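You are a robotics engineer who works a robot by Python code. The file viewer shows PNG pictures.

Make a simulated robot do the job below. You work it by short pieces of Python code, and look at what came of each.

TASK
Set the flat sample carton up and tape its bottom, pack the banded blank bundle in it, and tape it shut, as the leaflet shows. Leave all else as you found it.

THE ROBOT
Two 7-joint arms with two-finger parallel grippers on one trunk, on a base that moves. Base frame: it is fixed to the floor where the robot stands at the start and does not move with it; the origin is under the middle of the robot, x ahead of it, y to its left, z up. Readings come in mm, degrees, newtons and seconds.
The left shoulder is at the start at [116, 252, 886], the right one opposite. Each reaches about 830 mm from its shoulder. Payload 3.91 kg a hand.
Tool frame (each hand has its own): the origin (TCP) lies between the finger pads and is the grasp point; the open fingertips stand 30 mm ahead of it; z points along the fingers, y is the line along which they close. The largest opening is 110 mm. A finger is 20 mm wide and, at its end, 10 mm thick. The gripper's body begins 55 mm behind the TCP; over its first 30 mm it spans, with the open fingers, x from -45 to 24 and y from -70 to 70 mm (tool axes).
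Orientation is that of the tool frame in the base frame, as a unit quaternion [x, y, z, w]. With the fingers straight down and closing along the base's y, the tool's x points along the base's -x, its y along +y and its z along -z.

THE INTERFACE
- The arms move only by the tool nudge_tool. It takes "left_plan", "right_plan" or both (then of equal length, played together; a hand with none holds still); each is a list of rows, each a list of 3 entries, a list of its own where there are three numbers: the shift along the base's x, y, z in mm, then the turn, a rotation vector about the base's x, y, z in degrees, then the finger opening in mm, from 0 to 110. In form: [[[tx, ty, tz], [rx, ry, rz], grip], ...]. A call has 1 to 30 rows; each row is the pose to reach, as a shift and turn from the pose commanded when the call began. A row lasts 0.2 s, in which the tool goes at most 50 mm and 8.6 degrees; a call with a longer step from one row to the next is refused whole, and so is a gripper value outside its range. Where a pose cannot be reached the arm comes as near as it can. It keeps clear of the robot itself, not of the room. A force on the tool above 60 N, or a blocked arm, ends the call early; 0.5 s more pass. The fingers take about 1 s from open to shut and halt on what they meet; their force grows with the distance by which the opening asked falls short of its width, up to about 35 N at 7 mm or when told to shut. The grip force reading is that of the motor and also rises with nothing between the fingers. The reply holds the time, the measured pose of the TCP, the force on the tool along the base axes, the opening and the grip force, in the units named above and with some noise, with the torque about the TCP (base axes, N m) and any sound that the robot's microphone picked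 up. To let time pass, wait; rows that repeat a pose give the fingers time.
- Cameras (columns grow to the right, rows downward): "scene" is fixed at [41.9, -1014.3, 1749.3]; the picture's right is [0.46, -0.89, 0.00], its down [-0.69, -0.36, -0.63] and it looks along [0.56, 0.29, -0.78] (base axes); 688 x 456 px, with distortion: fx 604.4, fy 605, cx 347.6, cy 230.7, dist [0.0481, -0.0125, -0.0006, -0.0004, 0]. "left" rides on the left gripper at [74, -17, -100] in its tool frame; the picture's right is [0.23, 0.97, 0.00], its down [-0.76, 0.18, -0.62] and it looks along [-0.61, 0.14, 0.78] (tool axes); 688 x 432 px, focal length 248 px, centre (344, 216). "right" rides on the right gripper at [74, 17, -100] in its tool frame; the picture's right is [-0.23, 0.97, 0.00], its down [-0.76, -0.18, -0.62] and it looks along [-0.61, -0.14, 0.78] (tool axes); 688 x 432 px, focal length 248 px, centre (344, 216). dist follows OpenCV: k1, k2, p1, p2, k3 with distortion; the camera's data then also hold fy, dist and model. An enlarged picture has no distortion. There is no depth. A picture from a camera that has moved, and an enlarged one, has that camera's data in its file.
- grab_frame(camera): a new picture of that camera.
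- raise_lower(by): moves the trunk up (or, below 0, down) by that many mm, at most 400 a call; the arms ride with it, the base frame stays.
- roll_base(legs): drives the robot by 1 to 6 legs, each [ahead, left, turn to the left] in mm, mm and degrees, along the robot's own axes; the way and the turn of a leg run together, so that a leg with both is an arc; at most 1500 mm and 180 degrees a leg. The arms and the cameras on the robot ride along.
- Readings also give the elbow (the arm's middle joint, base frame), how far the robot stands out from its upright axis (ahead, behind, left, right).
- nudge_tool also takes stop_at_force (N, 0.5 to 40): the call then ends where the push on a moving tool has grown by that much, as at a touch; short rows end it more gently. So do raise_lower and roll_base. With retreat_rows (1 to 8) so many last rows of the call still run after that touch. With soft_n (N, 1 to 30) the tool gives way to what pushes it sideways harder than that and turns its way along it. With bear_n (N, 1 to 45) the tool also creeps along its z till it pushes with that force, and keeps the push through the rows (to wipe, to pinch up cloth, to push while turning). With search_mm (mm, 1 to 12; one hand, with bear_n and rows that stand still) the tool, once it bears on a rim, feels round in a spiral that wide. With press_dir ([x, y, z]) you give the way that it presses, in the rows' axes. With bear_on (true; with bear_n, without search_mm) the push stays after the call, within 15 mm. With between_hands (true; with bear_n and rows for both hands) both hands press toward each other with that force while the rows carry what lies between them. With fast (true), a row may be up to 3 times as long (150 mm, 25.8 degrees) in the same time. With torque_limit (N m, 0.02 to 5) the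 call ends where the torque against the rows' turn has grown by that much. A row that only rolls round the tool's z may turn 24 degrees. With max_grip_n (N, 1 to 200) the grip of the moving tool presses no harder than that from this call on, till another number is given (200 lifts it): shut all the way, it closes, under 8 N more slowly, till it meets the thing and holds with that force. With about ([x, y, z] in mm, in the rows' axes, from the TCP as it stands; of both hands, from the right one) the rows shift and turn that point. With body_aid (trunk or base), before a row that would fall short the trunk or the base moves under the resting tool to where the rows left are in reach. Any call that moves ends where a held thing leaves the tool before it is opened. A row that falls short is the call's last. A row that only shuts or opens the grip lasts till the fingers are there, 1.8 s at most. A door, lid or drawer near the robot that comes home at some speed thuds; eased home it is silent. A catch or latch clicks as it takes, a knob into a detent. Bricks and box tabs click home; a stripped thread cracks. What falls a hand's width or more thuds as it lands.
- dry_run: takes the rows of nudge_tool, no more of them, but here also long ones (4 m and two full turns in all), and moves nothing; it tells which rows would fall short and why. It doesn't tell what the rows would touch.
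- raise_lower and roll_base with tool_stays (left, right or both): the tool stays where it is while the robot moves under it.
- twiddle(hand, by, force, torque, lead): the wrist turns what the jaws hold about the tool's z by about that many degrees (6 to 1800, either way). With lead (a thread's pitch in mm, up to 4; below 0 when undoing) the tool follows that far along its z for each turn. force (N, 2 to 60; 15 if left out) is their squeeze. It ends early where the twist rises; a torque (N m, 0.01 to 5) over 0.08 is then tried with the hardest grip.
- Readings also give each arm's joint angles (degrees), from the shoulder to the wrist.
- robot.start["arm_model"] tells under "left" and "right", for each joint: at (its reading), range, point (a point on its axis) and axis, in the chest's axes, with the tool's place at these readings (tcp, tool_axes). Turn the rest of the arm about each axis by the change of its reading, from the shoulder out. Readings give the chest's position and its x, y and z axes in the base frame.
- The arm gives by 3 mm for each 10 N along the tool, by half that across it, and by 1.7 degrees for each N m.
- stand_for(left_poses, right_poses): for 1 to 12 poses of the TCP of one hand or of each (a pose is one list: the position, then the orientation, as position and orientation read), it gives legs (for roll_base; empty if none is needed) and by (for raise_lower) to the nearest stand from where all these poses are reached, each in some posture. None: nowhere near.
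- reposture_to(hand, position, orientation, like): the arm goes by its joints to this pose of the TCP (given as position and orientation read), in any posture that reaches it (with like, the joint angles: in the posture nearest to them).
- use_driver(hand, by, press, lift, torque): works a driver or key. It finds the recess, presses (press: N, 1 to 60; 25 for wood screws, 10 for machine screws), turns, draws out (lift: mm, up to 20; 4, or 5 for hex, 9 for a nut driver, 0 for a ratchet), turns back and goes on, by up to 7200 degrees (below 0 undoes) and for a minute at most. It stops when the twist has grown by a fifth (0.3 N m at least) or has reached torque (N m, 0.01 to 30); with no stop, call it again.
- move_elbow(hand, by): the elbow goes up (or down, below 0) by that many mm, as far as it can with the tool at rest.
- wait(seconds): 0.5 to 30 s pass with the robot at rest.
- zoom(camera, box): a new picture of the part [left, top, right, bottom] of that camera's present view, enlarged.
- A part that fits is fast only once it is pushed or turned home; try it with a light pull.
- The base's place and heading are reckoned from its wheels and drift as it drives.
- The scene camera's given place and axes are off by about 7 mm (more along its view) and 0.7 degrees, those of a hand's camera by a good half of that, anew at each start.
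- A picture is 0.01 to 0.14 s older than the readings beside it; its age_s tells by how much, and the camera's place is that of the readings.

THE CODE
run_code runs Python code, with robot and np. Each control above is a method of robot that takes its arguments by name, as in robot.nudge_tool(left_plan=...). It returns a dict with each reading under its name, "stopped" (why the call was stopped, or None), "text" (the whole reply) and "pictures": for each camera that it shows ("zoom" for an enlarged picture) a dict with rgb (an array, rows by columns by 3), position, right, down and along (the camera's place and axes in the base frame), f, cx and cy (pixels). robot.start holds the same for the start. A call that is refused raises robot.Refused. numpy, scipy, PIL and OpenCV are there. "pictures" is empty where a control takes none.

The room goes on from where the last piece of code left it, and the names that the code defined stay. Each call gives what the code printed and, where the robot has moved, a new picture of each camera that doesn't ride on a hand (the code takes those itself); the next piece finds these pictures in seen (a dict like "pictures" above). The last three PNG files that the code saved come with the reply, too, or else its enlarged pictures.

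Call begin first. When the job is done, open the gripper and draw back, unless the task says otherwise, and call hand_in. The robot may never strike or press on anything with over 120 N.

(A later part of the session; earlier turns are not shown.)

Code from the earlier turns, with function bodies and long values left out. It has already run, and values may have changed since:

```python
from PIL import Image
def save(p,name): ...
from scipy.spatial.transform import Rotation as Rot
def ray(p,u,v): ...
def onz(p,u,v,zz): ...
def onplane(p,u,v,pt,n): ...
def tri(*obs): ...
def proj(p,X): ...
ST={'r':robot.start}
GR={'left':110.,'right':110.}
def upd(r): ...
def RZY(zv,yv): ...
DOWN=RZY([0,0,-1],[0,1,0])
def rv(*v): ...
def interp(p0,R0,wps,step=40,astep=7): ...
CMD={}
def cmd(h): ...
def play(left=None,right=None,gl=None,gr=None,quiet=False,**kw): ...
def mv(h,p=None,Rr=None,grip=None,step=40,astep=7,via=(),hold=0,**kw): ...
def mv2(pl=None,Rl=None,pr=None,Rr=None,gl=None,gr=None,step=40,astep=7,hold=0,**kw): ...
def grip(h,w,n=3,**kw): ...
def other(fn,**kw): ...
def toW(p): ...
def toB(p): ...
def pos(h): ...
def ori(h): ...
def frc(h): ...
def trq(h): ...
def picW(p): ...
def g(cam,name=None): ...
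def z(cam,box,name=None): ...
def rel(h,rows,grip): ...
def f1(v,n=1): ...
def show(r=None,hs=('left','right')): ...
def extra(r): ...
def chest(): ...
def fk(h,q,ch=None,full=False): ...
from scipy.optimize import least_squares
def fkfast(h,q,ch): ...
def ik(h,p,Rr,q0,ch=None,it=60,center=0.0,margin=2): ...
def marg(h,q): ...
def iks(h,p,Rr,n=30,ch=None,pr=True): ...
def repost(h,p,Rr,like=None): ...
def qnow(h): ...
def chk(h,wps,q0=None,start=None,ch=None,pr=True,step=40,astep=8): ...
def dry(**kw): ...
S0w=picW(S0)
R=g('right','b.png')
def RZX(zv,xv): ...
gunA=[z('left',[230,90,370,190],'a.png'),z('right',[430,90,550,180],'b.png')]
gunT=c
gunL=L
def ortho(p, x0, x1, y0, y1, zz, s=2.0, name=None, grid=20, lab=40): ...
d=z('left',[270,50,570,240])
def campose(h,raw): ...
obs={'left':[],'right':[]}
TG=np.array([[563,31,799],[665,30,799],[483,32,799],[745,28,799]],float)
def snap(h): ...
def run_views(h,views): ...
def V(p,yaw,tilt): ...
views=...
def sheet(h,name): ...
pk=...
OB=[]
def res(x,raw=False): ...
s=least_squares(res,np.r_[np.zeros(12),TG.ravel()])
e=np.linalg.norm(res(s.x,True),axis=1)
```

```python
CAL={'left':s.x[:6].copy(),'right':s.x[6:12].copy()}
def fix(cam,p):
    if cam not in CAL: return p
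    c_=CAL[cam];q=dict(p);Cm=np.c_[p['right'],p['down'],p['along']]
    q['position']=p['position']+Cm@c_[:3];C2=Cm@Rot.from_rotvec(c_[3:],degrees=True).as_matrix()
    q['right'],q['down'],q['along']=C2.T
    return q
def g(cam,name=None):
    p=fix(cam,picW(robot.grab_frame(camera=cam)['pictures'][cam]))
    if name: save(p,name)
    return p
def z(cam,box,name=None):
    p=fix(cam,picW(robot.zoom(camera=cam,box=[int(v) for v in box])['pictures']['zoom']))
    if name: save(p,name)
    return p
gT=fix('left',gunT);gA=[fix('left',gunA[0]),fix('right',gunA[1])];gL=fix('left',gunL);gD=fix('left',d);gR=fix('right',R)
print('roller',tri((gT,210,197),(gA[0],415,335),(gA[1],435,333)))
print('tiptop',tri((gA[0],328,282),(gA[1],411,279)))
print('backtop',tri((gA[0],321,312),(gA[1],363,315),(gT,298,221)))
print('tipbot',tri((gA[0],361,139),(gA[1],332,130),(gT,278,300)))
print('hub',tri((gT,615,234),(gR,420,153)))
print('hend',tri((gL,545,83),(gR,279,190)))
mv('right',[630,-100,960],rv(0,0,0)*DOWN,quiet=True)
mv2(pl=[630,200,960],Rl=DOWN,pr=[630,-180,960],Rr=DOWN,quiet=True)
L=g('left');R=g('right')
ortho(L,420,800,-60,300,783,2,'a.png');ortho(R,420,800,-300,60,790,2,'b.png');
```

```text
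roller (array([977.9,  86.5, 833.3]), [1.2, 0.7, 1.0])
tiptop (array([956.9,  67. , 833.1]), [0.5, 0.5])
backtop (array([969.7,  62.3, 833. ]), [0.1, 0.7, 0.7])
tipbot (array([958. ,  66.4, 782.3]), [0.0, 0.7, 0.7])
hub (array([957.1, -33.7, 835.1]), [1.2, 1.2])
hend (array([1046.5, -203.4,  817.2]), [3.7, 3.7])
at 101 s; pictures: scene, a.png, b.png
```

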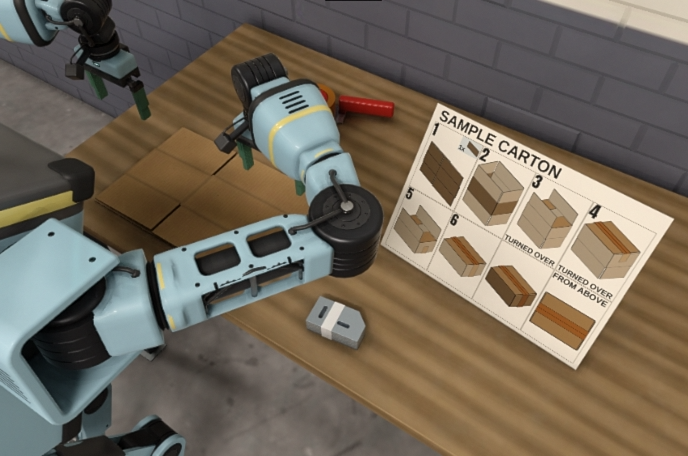

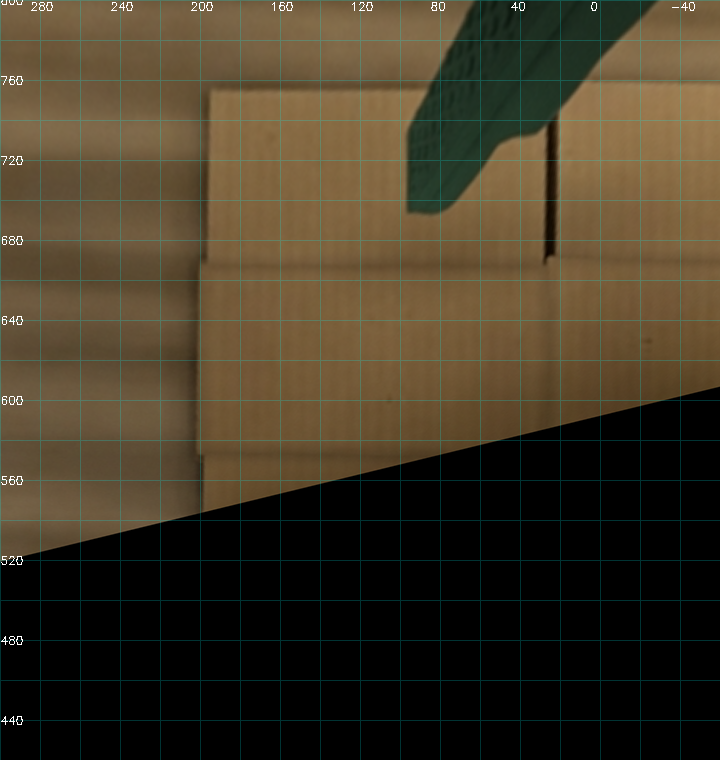

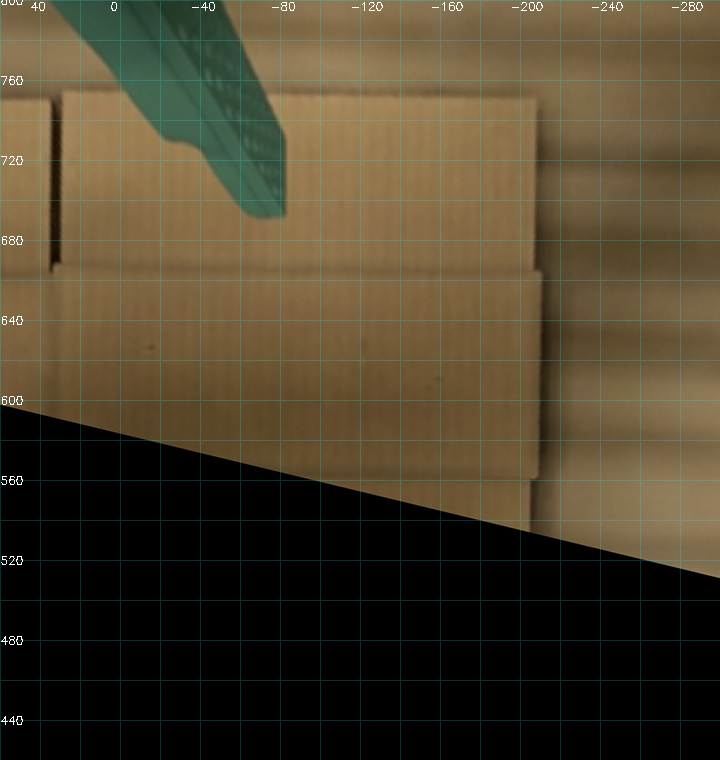

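```python
Q90=rv(0,0,89)*DOWN
mv2(pl=[621,260,840],Rl=Q90,pr=[613,-245,840],Rr=Q90,gl=50,gr=50,astep=8)
for h in ('left','right'):
    p0=cmd(h)[0]
    mv(h,p0+[0,0,-18],quiet=True,hold=2); print(frc(h))
    r=mv(h,p0+[0,0,-45],step=2,stop_at_force=4)
    mv(h,pos(h)+[0,0,12],quiet=True)
```

```text
t 103.7 stopped: None baseW [129.5, -5.1] -0.3 chestW [175.1, -2.6, 1147.0]
  left [622.1, 260.4, 840.1] z [-0.0, 0.0, -1.0] y [-1.0, 0.01, 0.0] F [-0.2, -0.4, 0.7] T [0.01, 0.0, 0.0] w 50.1 gf 0.1
    q [104.7, 50.9, -92.7, 104.1, -100.4, 80.4, -36.3] elb [422.0, 488.0, 1089.0]
  right [615.2, -245.4, 839.3] z [0.0, 0.0, -1.0] y [-1.0, 0.02, 0.0] F [-0.6, -0.7, -0.8] T [-0.03, 0.01, -0.02] w 49.6 gf 0.1
    q [102.7, 48.7, -90.3, 105.5, 78.1, -82.1, -31.7] elb [427.0, -484.0, 1078.0]
[-0.5 -0.3  0.5]
t 106.8 stopped: stopped in row 9 (left hand): the force on the tool changed by as much as was asked; the commanded pose now lies on the row's line, as far along as the tool got baseW [129.5, -5.1] -0.3 chestW [175.0, -2.6, 1147.0]
  left [623.3, 261.5, 811.7] z [0.0, 0.0, -1.0] y [-1.0, 0.02, -0.0] F [-0.6, -0.2, -0.5] T [0.02, -0.01, -0.03] w 50.1 gf 0.1
    q [101.7, 49.9, -93.6, 101.9, -102.9, 77.5, -37.0] elb [423.0, 484.0, 1074.0]
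  >> stopped in row 9 (left hand): the force on the tool changed by as much as was asked; the commanded pose now lies on the row's line, as far along as the tool got
[-0.2  0.1 -0.6]
t 110.3 stopped: stopped in row 9 (right hand): the force on the tool changed by as much as was asked; the commanded pose now lies on the row's line, as far along as the tool got baseW [129.5, -5.1] -0.3 chestW [175.0, -2.6, 1147.0]
  right [615.7, -246.2, 809.6] z [0.0, -0.0, -1.0] y [-1.0, 0.02, -0.0] F [-0.3, 0.7, -0.3] T [-0.01, -0.01, 0.03] w 49.5 gf 0.6
    q [99.6, 47.8, -91.1, 103.2, 75.5, -79.4, -32.3] elb [425.0, -480.0, 1064.0]
  >> stopped in row 9 (right hand): the force on the tool changed by as much as was asked; the commanded pose now lies on the row's line, as far along as the tool got
at 111 s; pictures: scene
```

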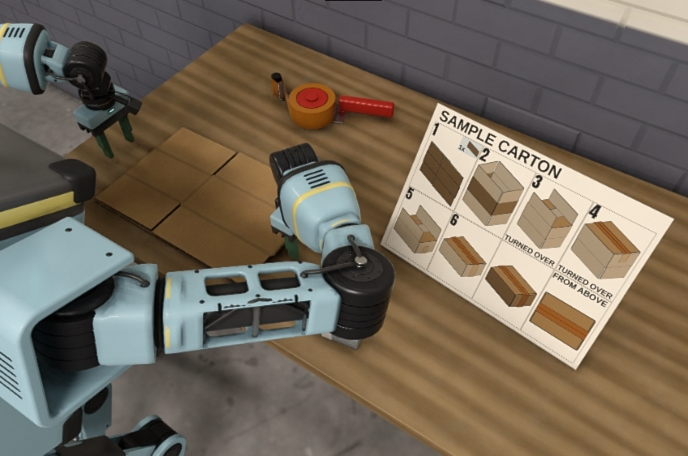

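```python
ZT=779.
yaw=rv(0,0,-1.2)
Ql=yaw*RZX([0,-1,-1],[0,-1,1])
chk('left',[([621,235,825],Ql)])
mv('left',[621,240,830],Ql,quiet=True)
mv('left',[621,224,809],Ql,step=6,hold=1)
mv('right',[613,-228,812],yaw*RZX([0,0,-1],[0,-1,0]),step=10,hold=1)
r=mv('right',[613,-208,812],step=1.5,stop_at_force=4)
show()
L=g('left','a.png');R=g('right','b.png')
```

```text
left [621.0, 235.0, 825.0] q [85.0, 59.0, -77.0, 94.0, -63.0, 57.0, -74.0] err 0.0 0.0 elb [365.0, 518.0, 1039.0] worst 0.0 minmarg 41
t 114.0 stopped: None baseW [129.5, -5.0] -0.3 chestW [174.7, -2.5, 1147.1]
  left [619.5, 225.9, 809.5] z [-0.01, -0.71, -0.71] y [-1.0, 0.02, 0.0] F [-0.2, 1.6, 2.7] T [0.01, -0.07, 0.04] w 50.1 gf 0.0
    q [83.3, 57.4, -77.5, 93.4, -64.3, 54.8, -74.2] elb [371.0, 516.0, 1029.0]
t 114.9 stopped: None baseW [129.5, -5.1] -0.3 chestW [174.9, -2.4, 1147.0]
  right [611.6, -227.4, 811.0] z [-0.0, -0.0, -1.0] y [-1.0, 0.02, 0.0] F [-0.3, 0.1, -0.6] T [-0.0, 0.03, -0.01] w 49.7 gf 0.0
    q [99.4, 45.6, -90.7, 103.9, 74.9, -80.4, -29.5] elb [437.0, -474.0, 1060.0]
t 117.8 stopped: stopped in row 12 (right hand): the force on the tool changed by as much as was asked; the commanded pose now lies on the row's line, as far along as the tool got baseW [129.5, -5.1] -0.3 chestW [175.1, -2.6, 1147.0]
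  right [611.7, -214.4, 811.8] z [-0.0, -0.0, -1.0] y [-1.0, 0.02, 0.0] F [-0.2, -0.3, -0.1] T [-0.01, 0.02, -0.02] w 49.7 gf 0.0
    q [99.3, 43.9, -90.5, 103.9, 74.6, -81.0, -27.8] elb [440.0, -467.0, 1057.0]
  >> stopped in row 12 (right hand): the force on the tool changed by as much as was asked; the commanded pose now lies on the row's line, as far along as the tool got
t 117.8 stopped: stopped in row 12 (right hand): the force on the tool changed by as much as was asked; the commanded pose now lies on the row's line, as far along as the tool got baseW [129.5, -5.1] -0.3 chestW [175.1, -2.6, 1147.0]
  left [619.6, 226.0, 809.7] z [-0.01, -0.7, -0.71] y [-1.0, 0.02, 0.0] F [-0.1, 0.4, 0.8] T [0.05, -0.02, 0.0] w 49.9 gf 0.0
    q [83.4, 57.4, -77.4, 93.4, -64.2, 54.9, -74.2] elb [371.0, 516.0, 1029.0]
  right [611.7, -214.4, 811.8] z [-0.0, -0.0, -1.0] y [-1.0, 0.02, 0.0] F [-0.2, -0.3, -0.1] T [-0.01, 0.02, -0.02] w 49.7 gf 0.0
    q [99.3, 43.9, -90.5, 103.9, 74.6, -81.0, -27.8] elb [440.0, -467.0, 1057.0]
  >> stopped in row 12 (right hand): the force on the tool changed by as much as was asked; the commanded pose now lies on the row's line, as far along as the tool got
at 118 s; pictures: scene, a.png, b.png
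```

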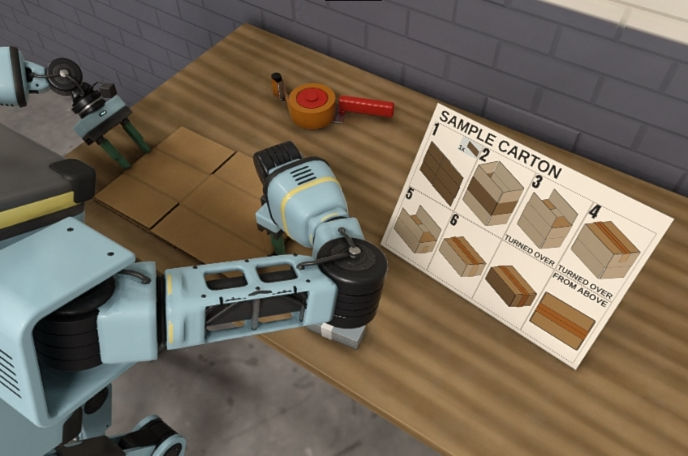

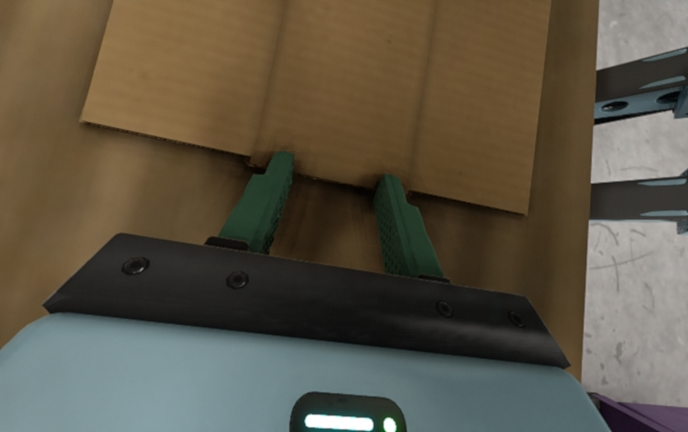

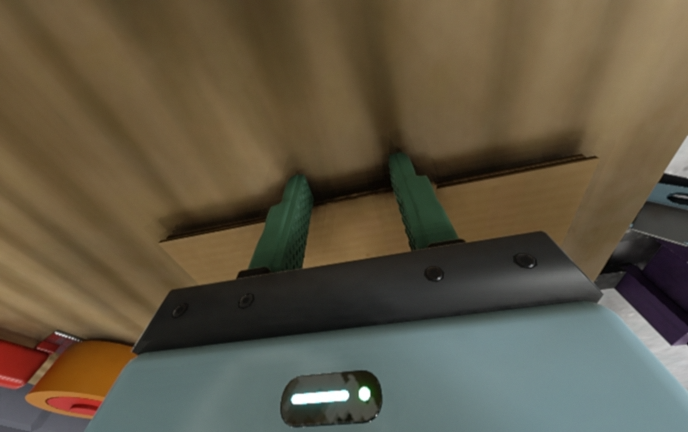

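```python
p00=pos('right').copy(); Qp=yaw*RZX([0,0,-1],[0,-1,0])
def arc(phi,lead=2.5):
    return p00+[0,lead+170*(np.cos(np.radians(3))-np.cos(np.radians(phi))),170*(np.sin(np.radians(phi))-np.sin(np.radians(3)))]
def ff(tag=''): print(tag,'L',f1(pos('left')),f1(frc('left')),'R',f1(pos('right')),f1(frc('right')),ST['r']['stopped'] or '')
mv('right',arc(3),Qp,step=1.5,hold=2,quiet=True);ff(3)
for ph in (5,8,12,17,23,30):
    mv('right',arc(ph),Qp,step=5,hold=2,quiet=True);ff(ph)
    if np.linalg.norm(frc('right'))>18: break
L=g('left','a.png');R=g('right','b.png')
```

```text
3 L [617.7, 226.5, 808.7] [0.2, 1.7, 1.3] R [611.4, -213.7, 812.8] [-0.2, -3.1, 0.1] 
5 L [619.0, 228.1, 809.0] [0.1, 3.0, 1.3] R [610.3, -212.5, 817.8] [0.8, -3.9, -1.6] 
8 L [619.1, 228.3, 809.0] [0.2, 3.5, 2.1] R [611.7, -213.9, 827.5] [-0.0, -3.7, -0.2] 
12 L [619.7, 228.7, 810.2] [0.3, 5.2, 2.3] R [611.8, -209.9, 838.2] [-0.5, -6.7, -1.3] 
17 L [620.7, 229.5, 809.5] [-0.1, 8.4, 1.5] R [610.8, -208.1, 852.5] [-0.2, -7.9, 0.1] 
23 L [620.0, 231.5, 809.2] [0.8, 11.4, 1.7] R [611.4, -202.5, 868.3] [-0.9, -13.7, 1.7] 
30 L [621.6, 233.7, 809.6] [0.4, 17.6, 3.1] R [612.0, -195.8, 890.4] [-0.7, -20.3, 3.1]
at 126 s; pictures: scene, a.png, b.png
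```

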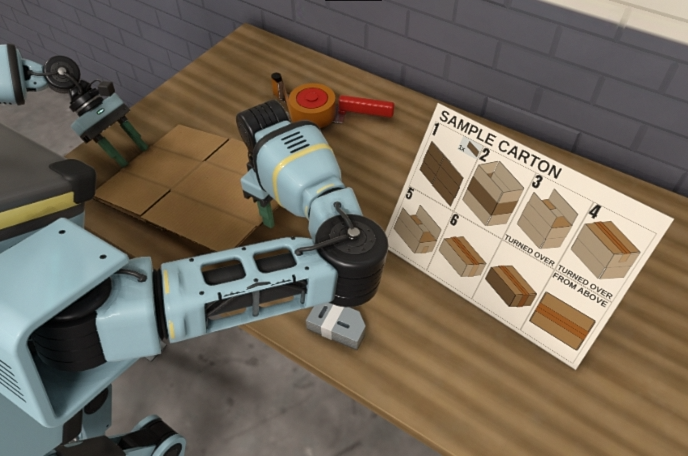

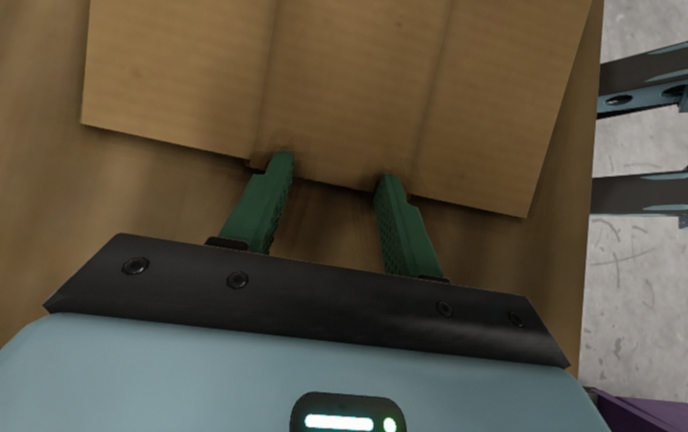

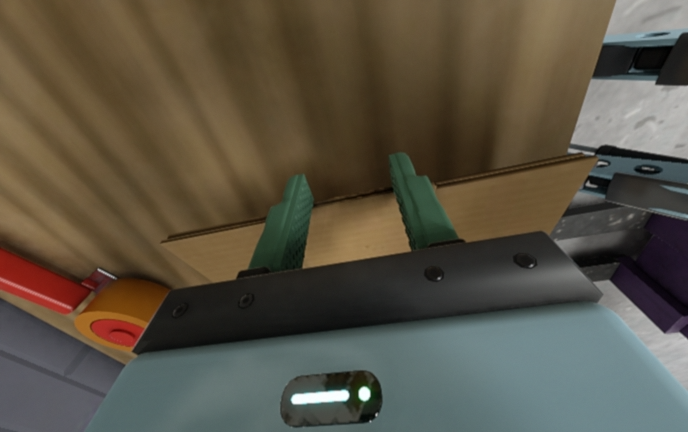

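```python
a=z('scene',[80,110,300,260],'a.png')
b=z('right',[420,120,620,246],'b.png')
```

```text
at 126 s; pictures: a.png, b.png
```

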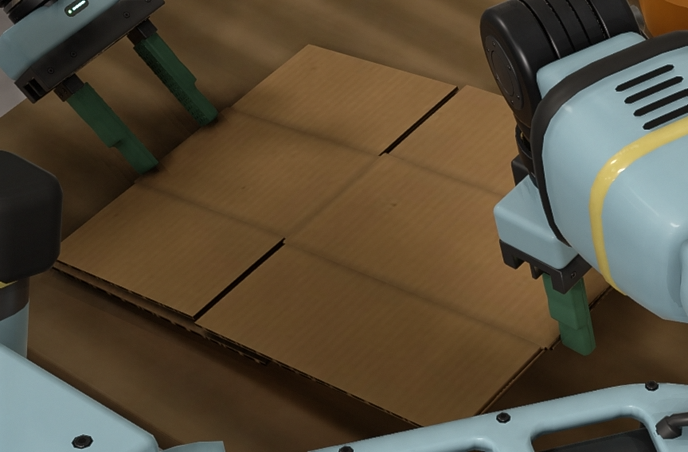

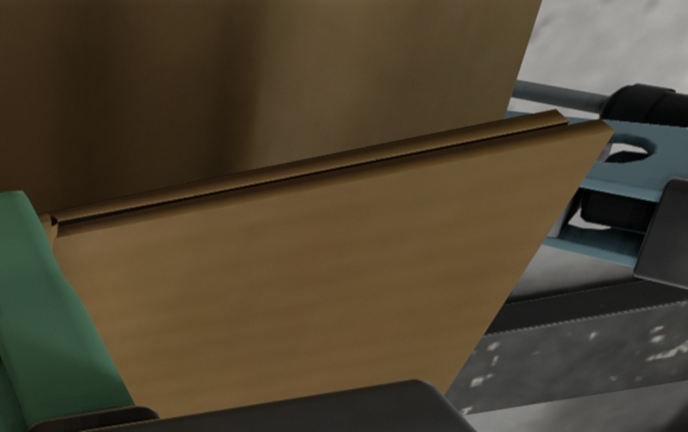

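```python
pb=cmd('right')[0].copy()
for i in range(1,8):
    mv('right',pb+[0,2*i,0],Qp,step=2,hold=2,quiet=True);ff(i)
    if np.linalg.norm(frc('right'))>34: break
a=z('scene',[80,110,300,260],'a.png')
```

```text
1 L [621.6, 234.0, 809.7] [-0.1, 17.9, 3.5] R [611.3, -194.3, 889.8] [-0.0, -21.4, 3.1] 
2 L [620.2, 235.0, 811.1] [0.8, 19.0, 4.2] R [612.7, -194.0, 888.7] [-0.2, -23.9, 4.3] 
3 L [620.3, 235.9, 810.2] [0.8, 21.0, 4.3] R [612.1, -192.7, 889.3] [-1.0, -24.8, 4.4] 
4 L [620.9, 236.4, 810.0] [1.8, 22.0, 4.9] R [611.9, -192.1, 889.4] [-1.3, -27.3, 5.0] 
!! off right 13.2 2.0
5 L [620.6, 237.3, 812.1] [0.5, 24.4, 5.5] R [612.0, -192.5, 889.2] [-1.4, -29.2, 4.8] 
6 L [621.0, 244.1, 812.3] [0.1, 37.7, 9.7] R [612.1, -182.4, 887.3] [-0.5, -44.0, 8.6]
at 131 s; pictures: scene, a.png
```

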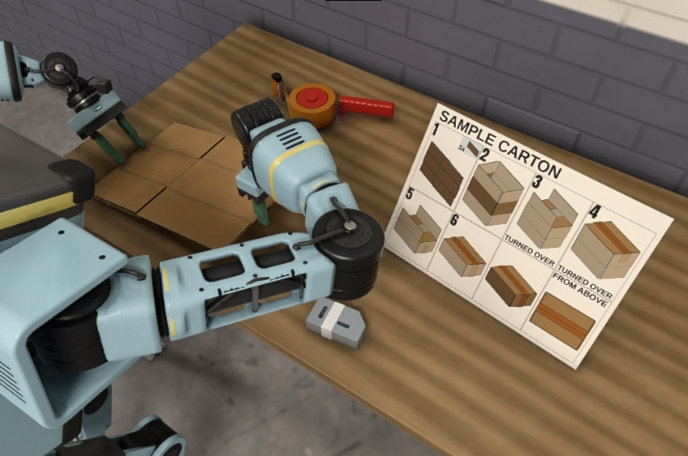

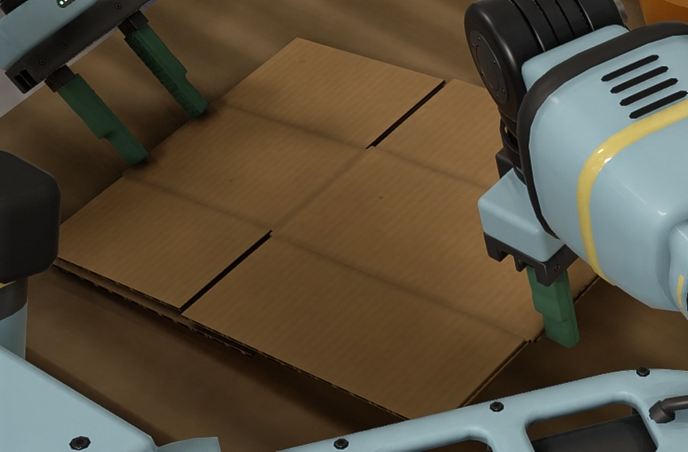

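```python
def play(left=None,right=None,gl=None,gr=None,quiet=False,**kw):
    if gl is not None: GR['left']=gl
    if gr is not None: GR['right']=gr
    n=max(len(left or []),len(right or []))
    rows={}
    for h,rw in (('left',left),('right',right)):
        if rw: rows[h]=list(rw)+[rw[-1]]*(n-len(rw))
    for i in range(0,n,30):
        args={h+'_plan':rel(h,rw[i:i+30],GR[h]) for h,rw in rows.items()}
        r=upd(robot.nudge_tool(**args,**kw))
        short='out of reach' in r['text'] or 'short' in r['text']
        for h,rw in rows.items():
            p,Rr=rw[i:i+30][-1]
            if r['stopped'] or 'bear_n' in kw or 'soft_n' in kw or short: CMD.pop(h,None)
            else:
                CMD[h]=(p,Rr)
                err=np.linalg.norm(pos(h)-p); aerr=np.degrees((ori(h)*Rr.inv()).magnitude())
                if err>10 or aerr>5: print('!! off',h,round(err,1),round(aerr,1))
        if short and quiet: extra(r)
        if r['stopped'] or short: break
    if not quiet: show(r,tuple(rows))
    return r
def sync(h): CMD.pop(h,None)
pc=cmd('right')[0].copy();pc[1]=-164.3;CMD['right']=(pc,Qp)
mv('right',arc(30,-4),Qp,step=4,hold=1,quiet=True);ff()
for ph,ld in ((23,-1),(17,1),(12,2),(8,2.5),(4,2.5)):
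    mv('right',arc(ph,ld),Qp,step=5,quiet=True);ff(ph)
mv('right',arc(3,-15),Qp,step=4,quiet=True);ff()
mv2(pl=[621,260,880],pr=[613,-240,880])
a=z('scene',[80,110,330,290],'a.png')
```

```text
L [622.3, 230.7, 812.5] [-0.1, 9.0, 8.1] R [610.7, -198.6, 886.2] [-0.1, -6.1, 0.5] 
23 L [621.4, 229.0, 812.8] [1.4, 5.8, 7.6] R [610.7, -203.3, 868.3] [0.5, -2.9, 0.3] 
17 L [621.6, 227.8, 812.7] [-0.0, 5.1, 8.5] R [610.8, -207.1, 851.2] [-0.7, -1.4, -0.7] 
12 L [620.4, 227.2, 812.6] [0.2, 3.4, 8.7] R [612.4, -208.0, 837.2] [0.0, 0.0, 0.0] 
8 L [620.4, 227.2, 812.6] [1.2, 4.1, 7.2] R [609.1, -209.3, 825.7] [-0.1, -0.1, 0.1] 
4 L [620.4, 227.1, 812.5] [1.5, 3.1, 10.2] R [610.5, -211.9, 812.9] [0.1, 0.3, 0.2] 
 L [620.3, 227.0, 812.5] [1.5, 2.6, 8.8] R [611.3, -228.8, 810.4] [0.7, 0.3, -0.4] 
t 140.5 stopped: None baseW [129.4, -5.1] -0.3 chestW [174.2, -2.7, 1145.4]
  left [618.2, 260.6, 876.0] z [-0.02, -0.7, -0.71] y [-1.0, 0.02, 0.0] F [0.0, -0.4, 1.0] T [-0.02, 0.01, -0.01] w 49.9 gf 0.0
    q [87.9, 63.6, -73.5, 97.1, -61.0, 62.4, -71.9] elb [350.0, 536.0, 1060.0]
  right [611.7, -240.2, 881.0] z [0.0, 0.04, -1.0] y [-1.0, 0.02, -0.0] F [-0.2, 0.2, 0.3] T [0.04, 0.0, -0.02] w 49.7 gf 0.1
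    q [103.6, 50.1, -84.7, 108.3, 81.6, -86.1, -31.2] elb [422.0, -493.0, 1086.0]
at 140 s; pictures: scene, a.png
```

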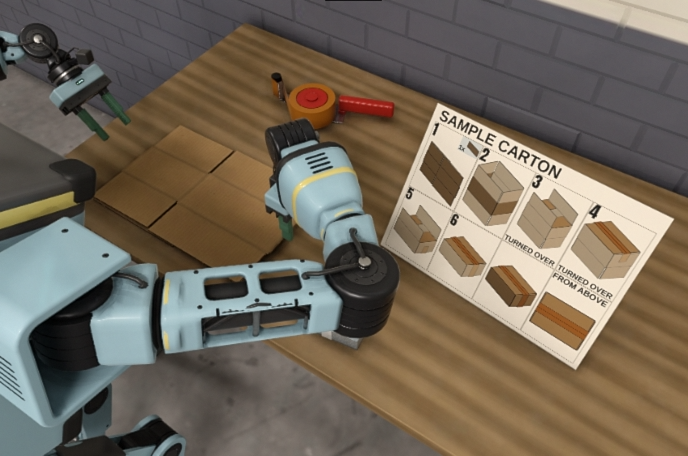

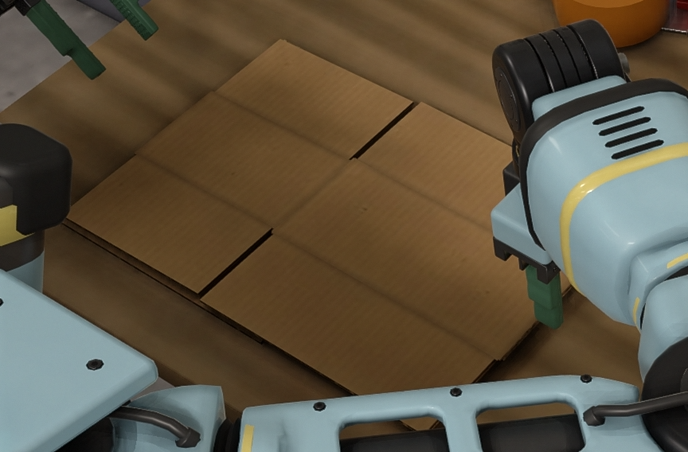

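```python
sync('left');sync('right')
mv2(pl=[640,250,950],Rl=RZX([0,-.3,-1],[0,-1,0]),pr=[620,-240,950],Rr=Qp,quiet=True)
other('roll_base',legs=[[-150,0,0]])
e50=np.radians(50)
Qh=yaw*RZX([np.cos(e50),0,-np.sin(e50)],[0,-1,0])
chk('right',[([440,0,860],Qh),([465,0,815],Qh),([520,0,880],Qh),([520,-120,880],Qh),([520,60,1040],Qh)])
Qpl=yaw*RZX([0,-.4,-1],[0,-1,0])
chk('left',[([600,20,860],Qpl)])
dry(right=[([440,0,860],Qh),([465,0,815],Qh)],left=[([600,100,900],Qpl),([600,20,825],Qpl)]);
```

```text
t 143.3 stopped: None baseW [-27.1, -3.1] -0.3 chestW [16.9, -3.2, 1147.4]
  left [485.0, 252.4, 955.0] z [0.01, -0.28, -0.96] y [-1.0, -0.0, -0.01] F [-0.3, 0.5, 1.8] T [-0.0, -0.06, 0.02] w 49.9 gf 0.0
    q [108.1, 55.3, -79.3, 101.8, -82.7, 82.5, -44.2] elb [255.0, 506.0, 1112.0]
  right [464.3, -237.3, 950.1] z [0.0, 0.0, -1.0] y [-1.0, 0.02, -0.0] F [-0.7, -0.1, 0.2] T [-0.01, -0.04, 0.0] w 49.7 gf 0.1
    q [110.7, 48.5, -82.5, 107.4, 87.3, -93.9, -30.7] elb [279.0, -484.0, 1118.0]
   right [440.0, 0.0, 860.0] q [104.0, 12.0, -102.0, 113.0, 34.0, -92.0, 16.0] err 0.0 0.0 elb [356.0, -299.0, 1060.0] worst 0.0 minmarg 23
   right [465.0, 0.0, 815.0] q [100.0, 12.0, -104.0, 105.0, 30.0, -86.0, 14.0] err 0.0 0.0 elb [350.0, -296.0, 1037.0] worst 0.0 minmarg 23
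   right [520.0, 0.0, 880.0] q [106.0, 13.0, -97.0, 100.0, 38.0, -84.0, 5.0] err 0.0 0.0 elb [359.0, -300.0, 1073.0] worst 0.0 minmarg 23
   right [520.0, -120.0, 880.0] q [106.0, 33.0, -98.0, 113.0, 36.0, -79.0, -0.0] err 0.0 0.0 elb [323.0, -412.0, 1079.0] worst 0.0 minmarg 23
   right [520.0, 60.0, 1040.0] q [122.0, 3.0, -88.0, 93.0, 55.0, -92.0, -1.0] err 0.0 0.0 elb [367.0, -244.0, 1171.0] worst 0.0 minmarg 23
   left [600.0, 20.0, 860.0] q [103.0, 11.0, -84.0, 54.0, -86.0, 71.0, -51.0] err 0.0 0.0 elb [360.0, 281.0, 1067.0] worst 0.0 minmarg 34
every row is in reach
at 143 s; pictures: scene
```

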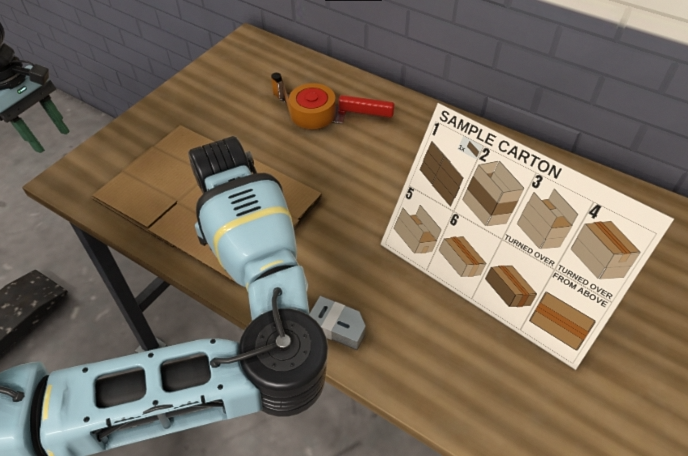

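```python
def zat(cam,X,w=120,name=None,p=None):
    p=p or g(cam) if cam!='scene' else S0w
    u=proj(p,X);W,H=(688,456) if cam=='scene' else (688,432)
    hh=w*H/W
    x0=min(max(u[0]-w/2,0),W-w);y0=min(max(u[1]-hh/2,0),H-hh)
    return z(cam,[x0,y0,x0+w,y0+hh],name)
mv2(pl=[500,170,900],Rl=RZX([0,-.3,-1],[0,-1,0]),pr=[440,0,840],Rr=Qh,gr=30,hold=2)
L=g('left','a.png');R=g('right','b.png')
c=zat('right',[482,20,788],200,'c.png')
```

```text
t 145.2 stopped: None baseW [-27.0, -3.1] -0.3 chestW [21.6, -1.5, 1148.3]
  left [503.5, 170.8, 898.0] z [-0.0, -0.29, -0.96] y [-1.0, -0.0, 0.01] F [0.0, -0.5, -0.7] T [-0.01, -0.01, -0.01] w 49.9 gf 0.1
    q [103.7, 42.9, -82.0, 96.9, -89.1, 77.0, -37.6] elb [300.0, 454.0, 1081.0]
  right [441.4, -2.1, 835.9] z [0.64, -0.01, -0.77] y [-0.77, 0.02, -0.64] F [-0.1, 0.1, -0.3] T [-0.01, -0.01, -0.03] w 29.8 gf 0.0
    q [97.9, 13.5, -100.4, 111.6, 28.7, -92.6, 13.7] elb [351.0, -305.0, 1030.0]
at 145 s; pictures: scene, a.png, b.png, c.png
```

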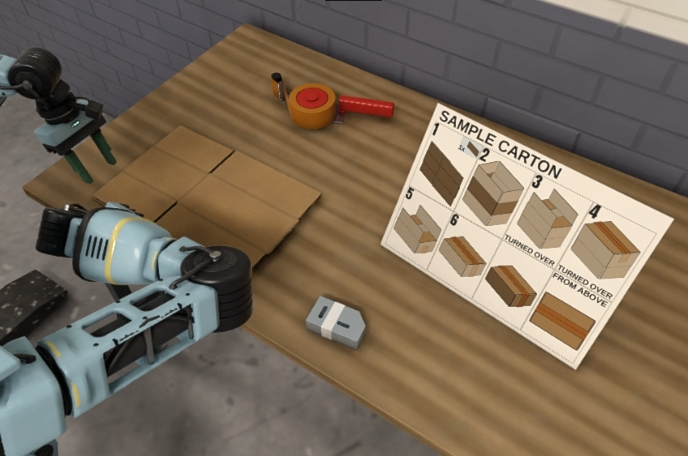

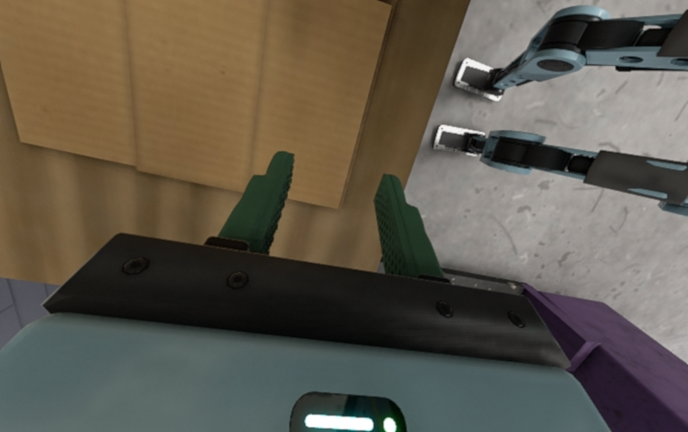

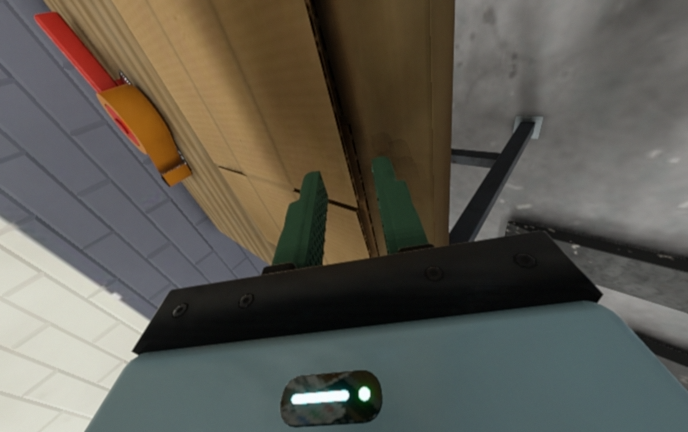

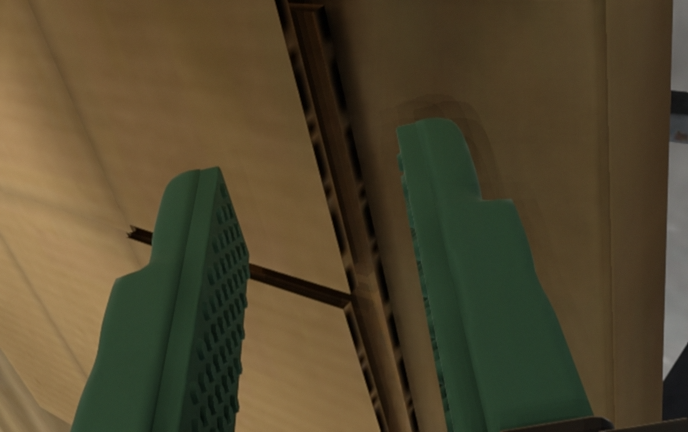

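```python
print('longflap corner',onz(c,349,292,791),'edge',onz(c,278,5,791))
print('short corner',onz(c,345,308,790.5),onz(L,391,4,790.5),tri((c,345,308),(L,391,4)))
print('slot in',onz(c,128,235,791))
print('bottom corner',onz(c,322,8,782),onz(c,403,400,782))
print('L',onz(L,338,208,784),onz(L,20,141,784))
def fine(h,p,Q,n=2,**kw):
    for i in range(n):
        sync(h); mv(h,p,Q,hold=2,quiet=True,**kw)
        if np.linalg.norm(pos(h)-p)<1.0: break
    ff('fine')
```

```text
longflap corner [484.5  40.1 791. ] edge [482.3 -29.6 791. ]
short corner [487.9  46.5 790.5] [485.5  45.5 790.5] (array([486.2,  45.5, 791.6]), [0.6, 0.6])
slot in [572.   43.4 791. ]
bottom corner [480.  -25.2 782. ] [484.7  85.1 782. ]
L [488.4 210.4 784. ] [754.5 204.3 784. ]
at 145 s; pictures: none, as the robot has not moved
```

```python
Qh=rv(0,0,-1.5)*RZX([np.cos(e50),0,-np.sin(e50)],[0,-1,0])
fine('right',[462,8,824],Qh)
r=mv('right',[462,8,810],Qh,step=1,stop_at_force=3)
zt=pos('right')[2]
mv('right',[482,8,zt+0.2],Qh,step=3,hold=2)
c=zat('right',[484,8,786],110,'c.png')
```

```text
fine L [503.5, 171.0, 897.9] [1.0, 0.9, -0.4] R [464.2, 10.7, 822.4] [0.9, -0.3, -0.1] 
t 148.8 stopped: stopped in row 8 (right hand): the force on the tool changed by as much as was asked; the commanded pose now lies on the row's line, as far along as the tool got baseW [-27.0, -3.1] -0.3 chestW [21.7, -1.3, 1148.2]
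  right [465.3, 13.0, 818.8] z [0.64, -0.02, -0.77] y [-0.77, 0.02, -0.64] F [0.1, 0.4, 1.2] T [0.02, -0.04, 0.0] w 29.4 gf 0.1
    q [96.8, 10.7, -100.5, 104.0, 27.9, -89.1, 11.7] elb [352.0, -286.0, 1022.0]
  >> stopped in row 8 (right hand): the force on the tool changed by as much as was asked; the commanded pose now lies on the row's line, as far along as the tool got
t 150.5 stopped: None baseW [-27.0, -3.1] -0.3 chestW [21.5, -1.2, 1148.2]
  right [481.8, 8.5, 819.2] z [0.64, -0.02, -0.77] y [-0.77, 0.02, -0.64] F [-2.8, 0.8, 2.4] T [0.04, 0.08, -0.01] w 29.7 gf 0.4
    q [97.1, 11.6, -99.7, 101.8, 28.6, -86.5, 9.5] elb [351.0, -294.0, 1022.0]
at 151 s; pictures: scene, c.png
```

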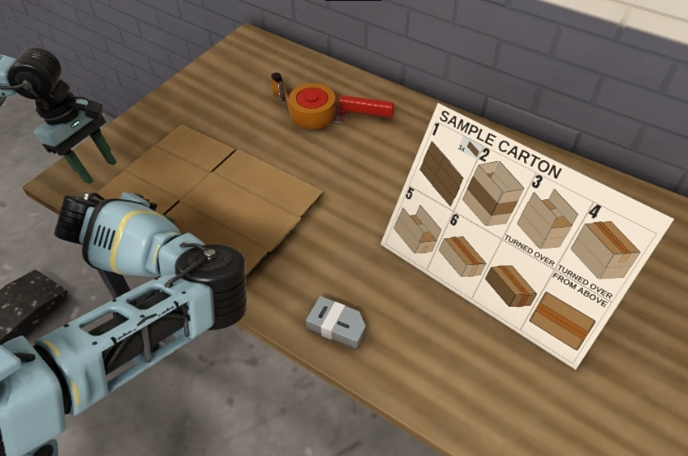

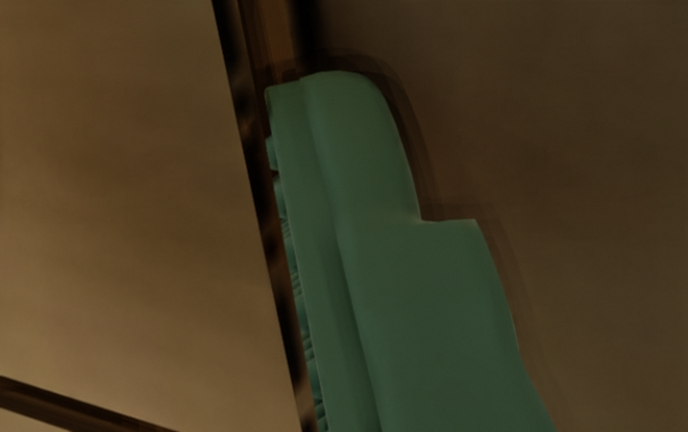

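```python
Q45=rv(0,0,-1.5)*RZX([0,-1,-1],[0,-1,1])
chk('left',[([610,60,860],Q45),([610,42,822],Q45)])
mv('left',[610,70,870],Q45,grip=20,quiet=True)
mv('left',[610,42,830],Q45,step=20,quiet=True,hold=1)
sync('left');mv('left',[610,42,821.5],Q45,step=3,hold=2)
ph=cmd('right')[0].copy()
for dx,dz in ((1,2),(2.5,4),(4,7),(6,10)):
    mv('right',ph+[dx,0,dz],Qh,step=2,hold=1,quiet=True);ff()
c=zat('right',[500,8,796],160,'c.png')
```

```text
left [610.0, 60.0, 860.0] q [94.0, 20.0, -72.0, 56.0, -72.0, 66.0, -69.0] err 0.0 0.0 elb [342.0, 337.0, 1025.0] worst 0.0 minmarg 42
   left [610.0, 42.0, 822.0] q [92.0, 16.0, -72.0, 49.0, -72.0, 63.0, -73.0] err 0.0 0.0 elb [342.0, 312.0, 1010.0] worst 0.0 minmarg 39
t 153.9 stopped: None baseW [-27.0, -3.1] -0.3 chestW [21.5, -1.3, 1148.3]
  left [610.9, 41.7, 823.1] z [-0.02, -0.71, -0.71] y [-1.0, 0.03, -0.0] F [-0.4, -0.0, 0.2] T [0.0, -0.01, -0.01] w 20.1 gf 0.0
    q [91.4, 15.3, -70.4, 49.0, -73.3, 64.2, -73.1] elb [341.0, 311.0, 1011.0]
 L [611.3, 41.4, 823.4] [-0.3, -0.1, -0.3] R [483.1, 5.5, 820.7] [-0.7, 0.1, -0.3] 
 L [611.3, 41.5, 823.3] [-0.2, 0.2, 0.0] R [484.9, 7.0, 822.1] [-0.5, -0.2, -0.5] 
 L [611.3, 41.5, 823.3] [0.1, 0.1, 0.0] R [485.0, 7.7, 825.1] [-0.3, 0.2, -1.3] 
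 L [611.4, 41.5, 823.6] [1.3, 0.3, 0.7] R [487.0, 8.5, 828.3] [-0.9, 0.2, -1.4]
at 157 s; pictures: scene, c.png
```

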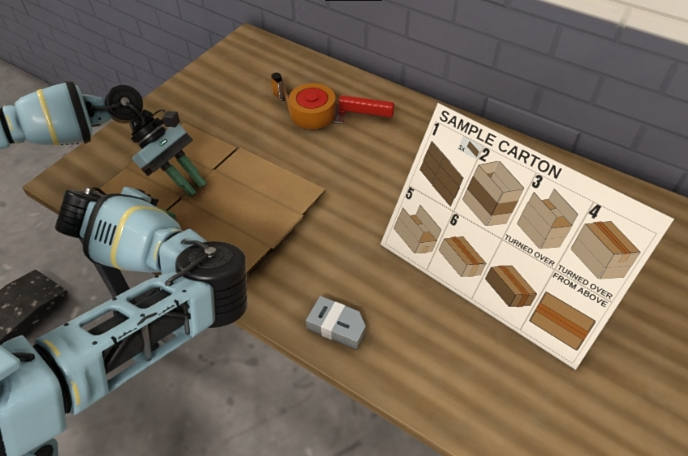

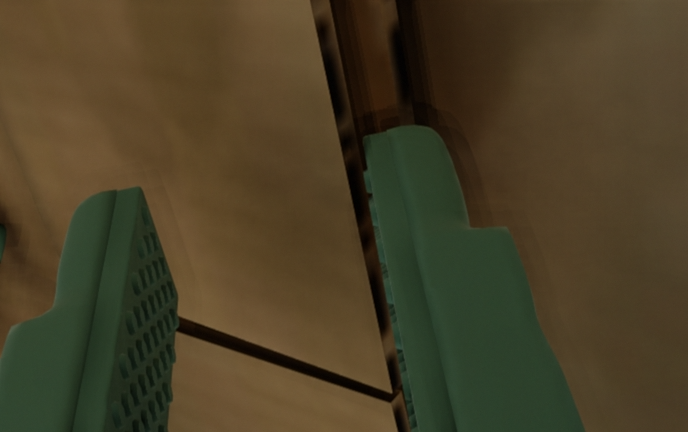

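```python
pl0=cmd('left')[0].copy()
for dz in (2,4,6):
    mv('left',pl0-[0,0,dz],step=2,hold=1,quiet=True);ff()
    if frc('left')[2]>4.5: break
for dx,dz in ((8,13),(10,17),(13,22)):
    mv('right',ph+[dx,0,dz],Qh,step=2,hold=1,quiet=True);ff()
c=zat('right',[510,8,806],260,'c.png')
```

```text
L [612.3, 41.3, 821.7] [0.3, 0.6, 2.1] R [487.3, 8.4, 828.3] [-1.1, 0.7, -1.4] 
 L [612.3, 41.4, 821.2] [0.7, -0.0, 4.9] R [487.1, 8.4, 828.3] [-1.6, 0.8, -1.3] 
 L [612.6, 42.7, 821.7] [2.3, 0.1, 4.0] R [489.8, 8.1, 830.2] [-2.1, -0.5, -1.5] 
 L [612.8, 42.7, 822.0] [2.1, 0.6, 5.0] R [489.8, 8.8, 834.2] [-4.0, -0.9, -2.0] 
 L [613.1, 41.3, 822.4] [2.7, 0.9, 5.5] R [493.1, 8.5, 839.5] [-4.6, -0.9, -2.0]
at 161 s; pictures: scene, c.png
```

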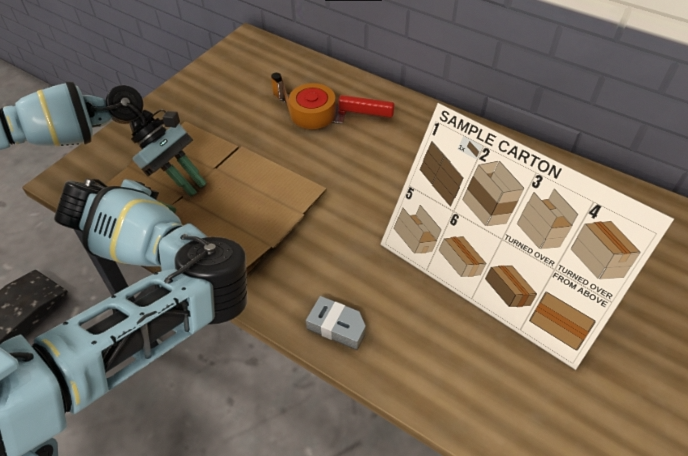

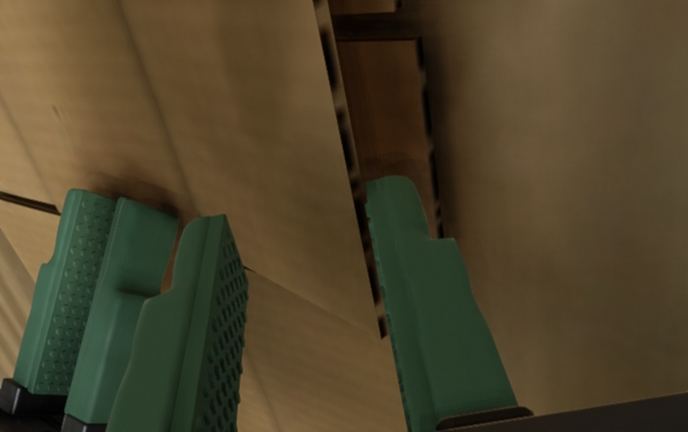

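```python
pn=cmd('right')[0].copy()
def edge(b): return np.array([583.5-87*np.cos(np.radians(b)),0,786+87*np.sin(np.radians(b))])
for b in (22,30,38,46,52):
    mv('right',pn+edge(b)-edge(15.3),Qh,step=4,hold=1,quiet=True);ff(b)
zt_=Qh.apply([0,0,1])
mv('right',cmd('right')[0]+zt_*30,Qh,step=5,hold=1,quiet=True);ff()
R=g('right','a.png')
```

```text
22 L [613.3, 40.9, 822.8] [2.3, -0.9, 6.2] R [496.0, 8.5, 848.7] [-3.6, -0.6, -5.0] 
30 L [613.2, 42.2, 821.9] [2.6, -0.0, 6.5] R [499.9, 7.0, 860.1] [-4.1, -0.8, -3.5] 
38 L [613.3, 42.3, 822.0] [5.0, 0.2, 6.5] R [507.6, 6.8, 868.7] [-5.3, -0.7, -2.1] 
46 L [613.3, 42.7, 821.8] [3.0, 0.9, 4.9] R [515.4, 8.2, 878.2] [-6.2, -0.8, -2.3] 
52 L [613.3, 42.7, 821.7] [2.3, -0.2, 6.4] R [523.6, 6.8, 885.5] [-4.4, 0.5, -2.1] 
 L [613.3, 40.6, 823.8] [4.4, -0.8, 4.5] R [542.5, 8.0, 865.9] [-6.9, -1.5, 2.5]
at 168 s; pictures: scene, a.png
```

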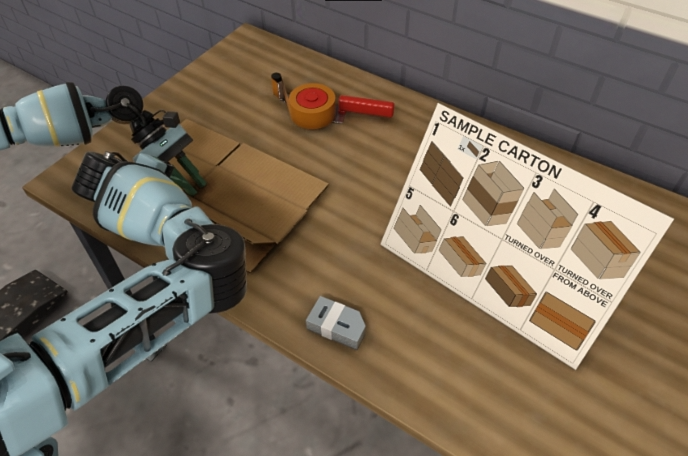

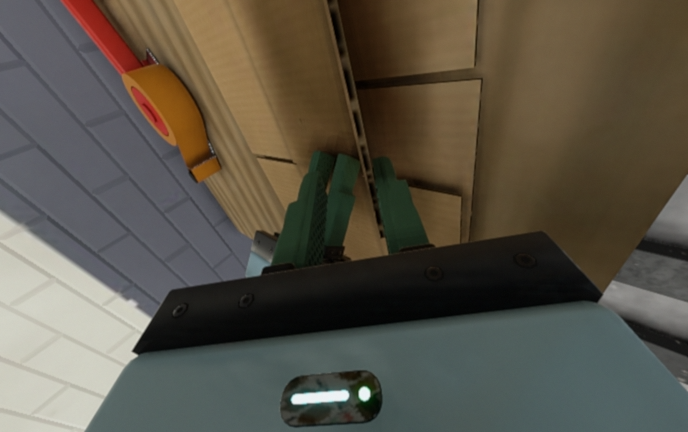

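```python
print('bottom long corner',onz(R,481,79,782),onz(R,473,228,782),'bottom short',onz(R,476,66,782))
print('top short corner',onz(R,461,196,788))
L=g('left','a.png')
c=z('right',[280,100,480,260],'b.png')
a=z('scene',[130,110,340,290],'c.png')
```

```text
bottom long corner [508.9 -26.7 782. ] [506.4  78.4 782. ] bottom short [511.7 -33.  782. ]
top short corner [514.2  45.7 788. ]
at 168 s; pictures: a.png, b.png, c.png
```

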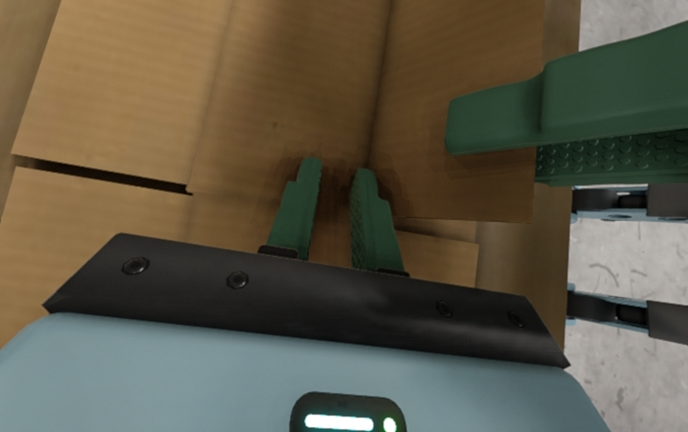

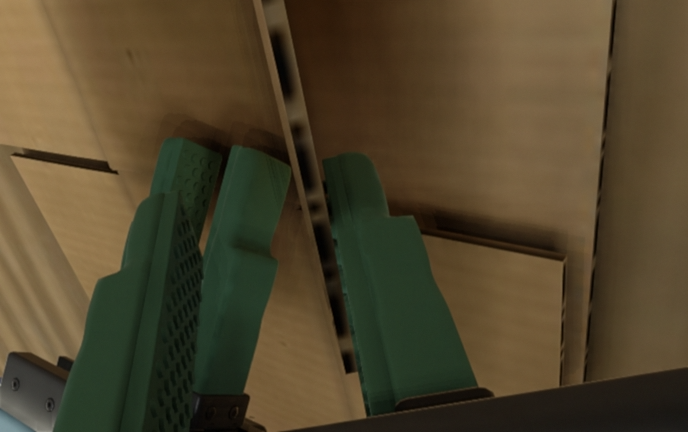

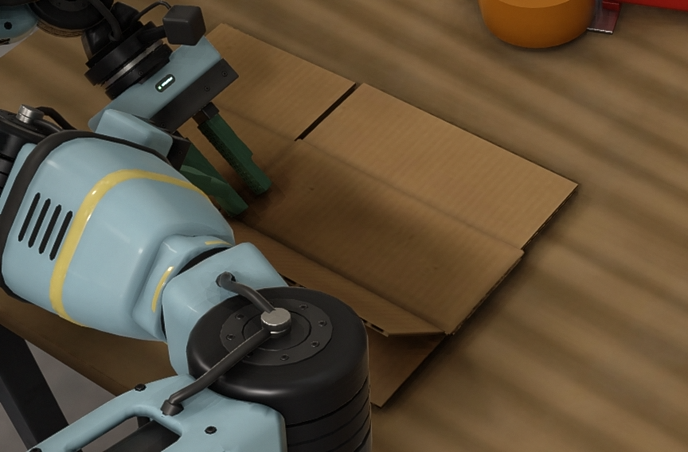

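```python
print('corner before',tri((L,530,222),(c,346,372)))
grip('right',80,n=4,quiet=True);ff()
L=g('left','a.png')
c=z('right',[280,100,480,260],'b.png')
```

```text
corner before (array([536.7,  37.7, 853.2]), [0.6, 0.6])
 L [612.8, 40.6, 823.7] [1.4, 0.3, 5.0] R [541.5, 8.7, 865.8] [-0.2, -0.1, -0.2]
at 170 s; pictures: scene, a.png, b.png
```

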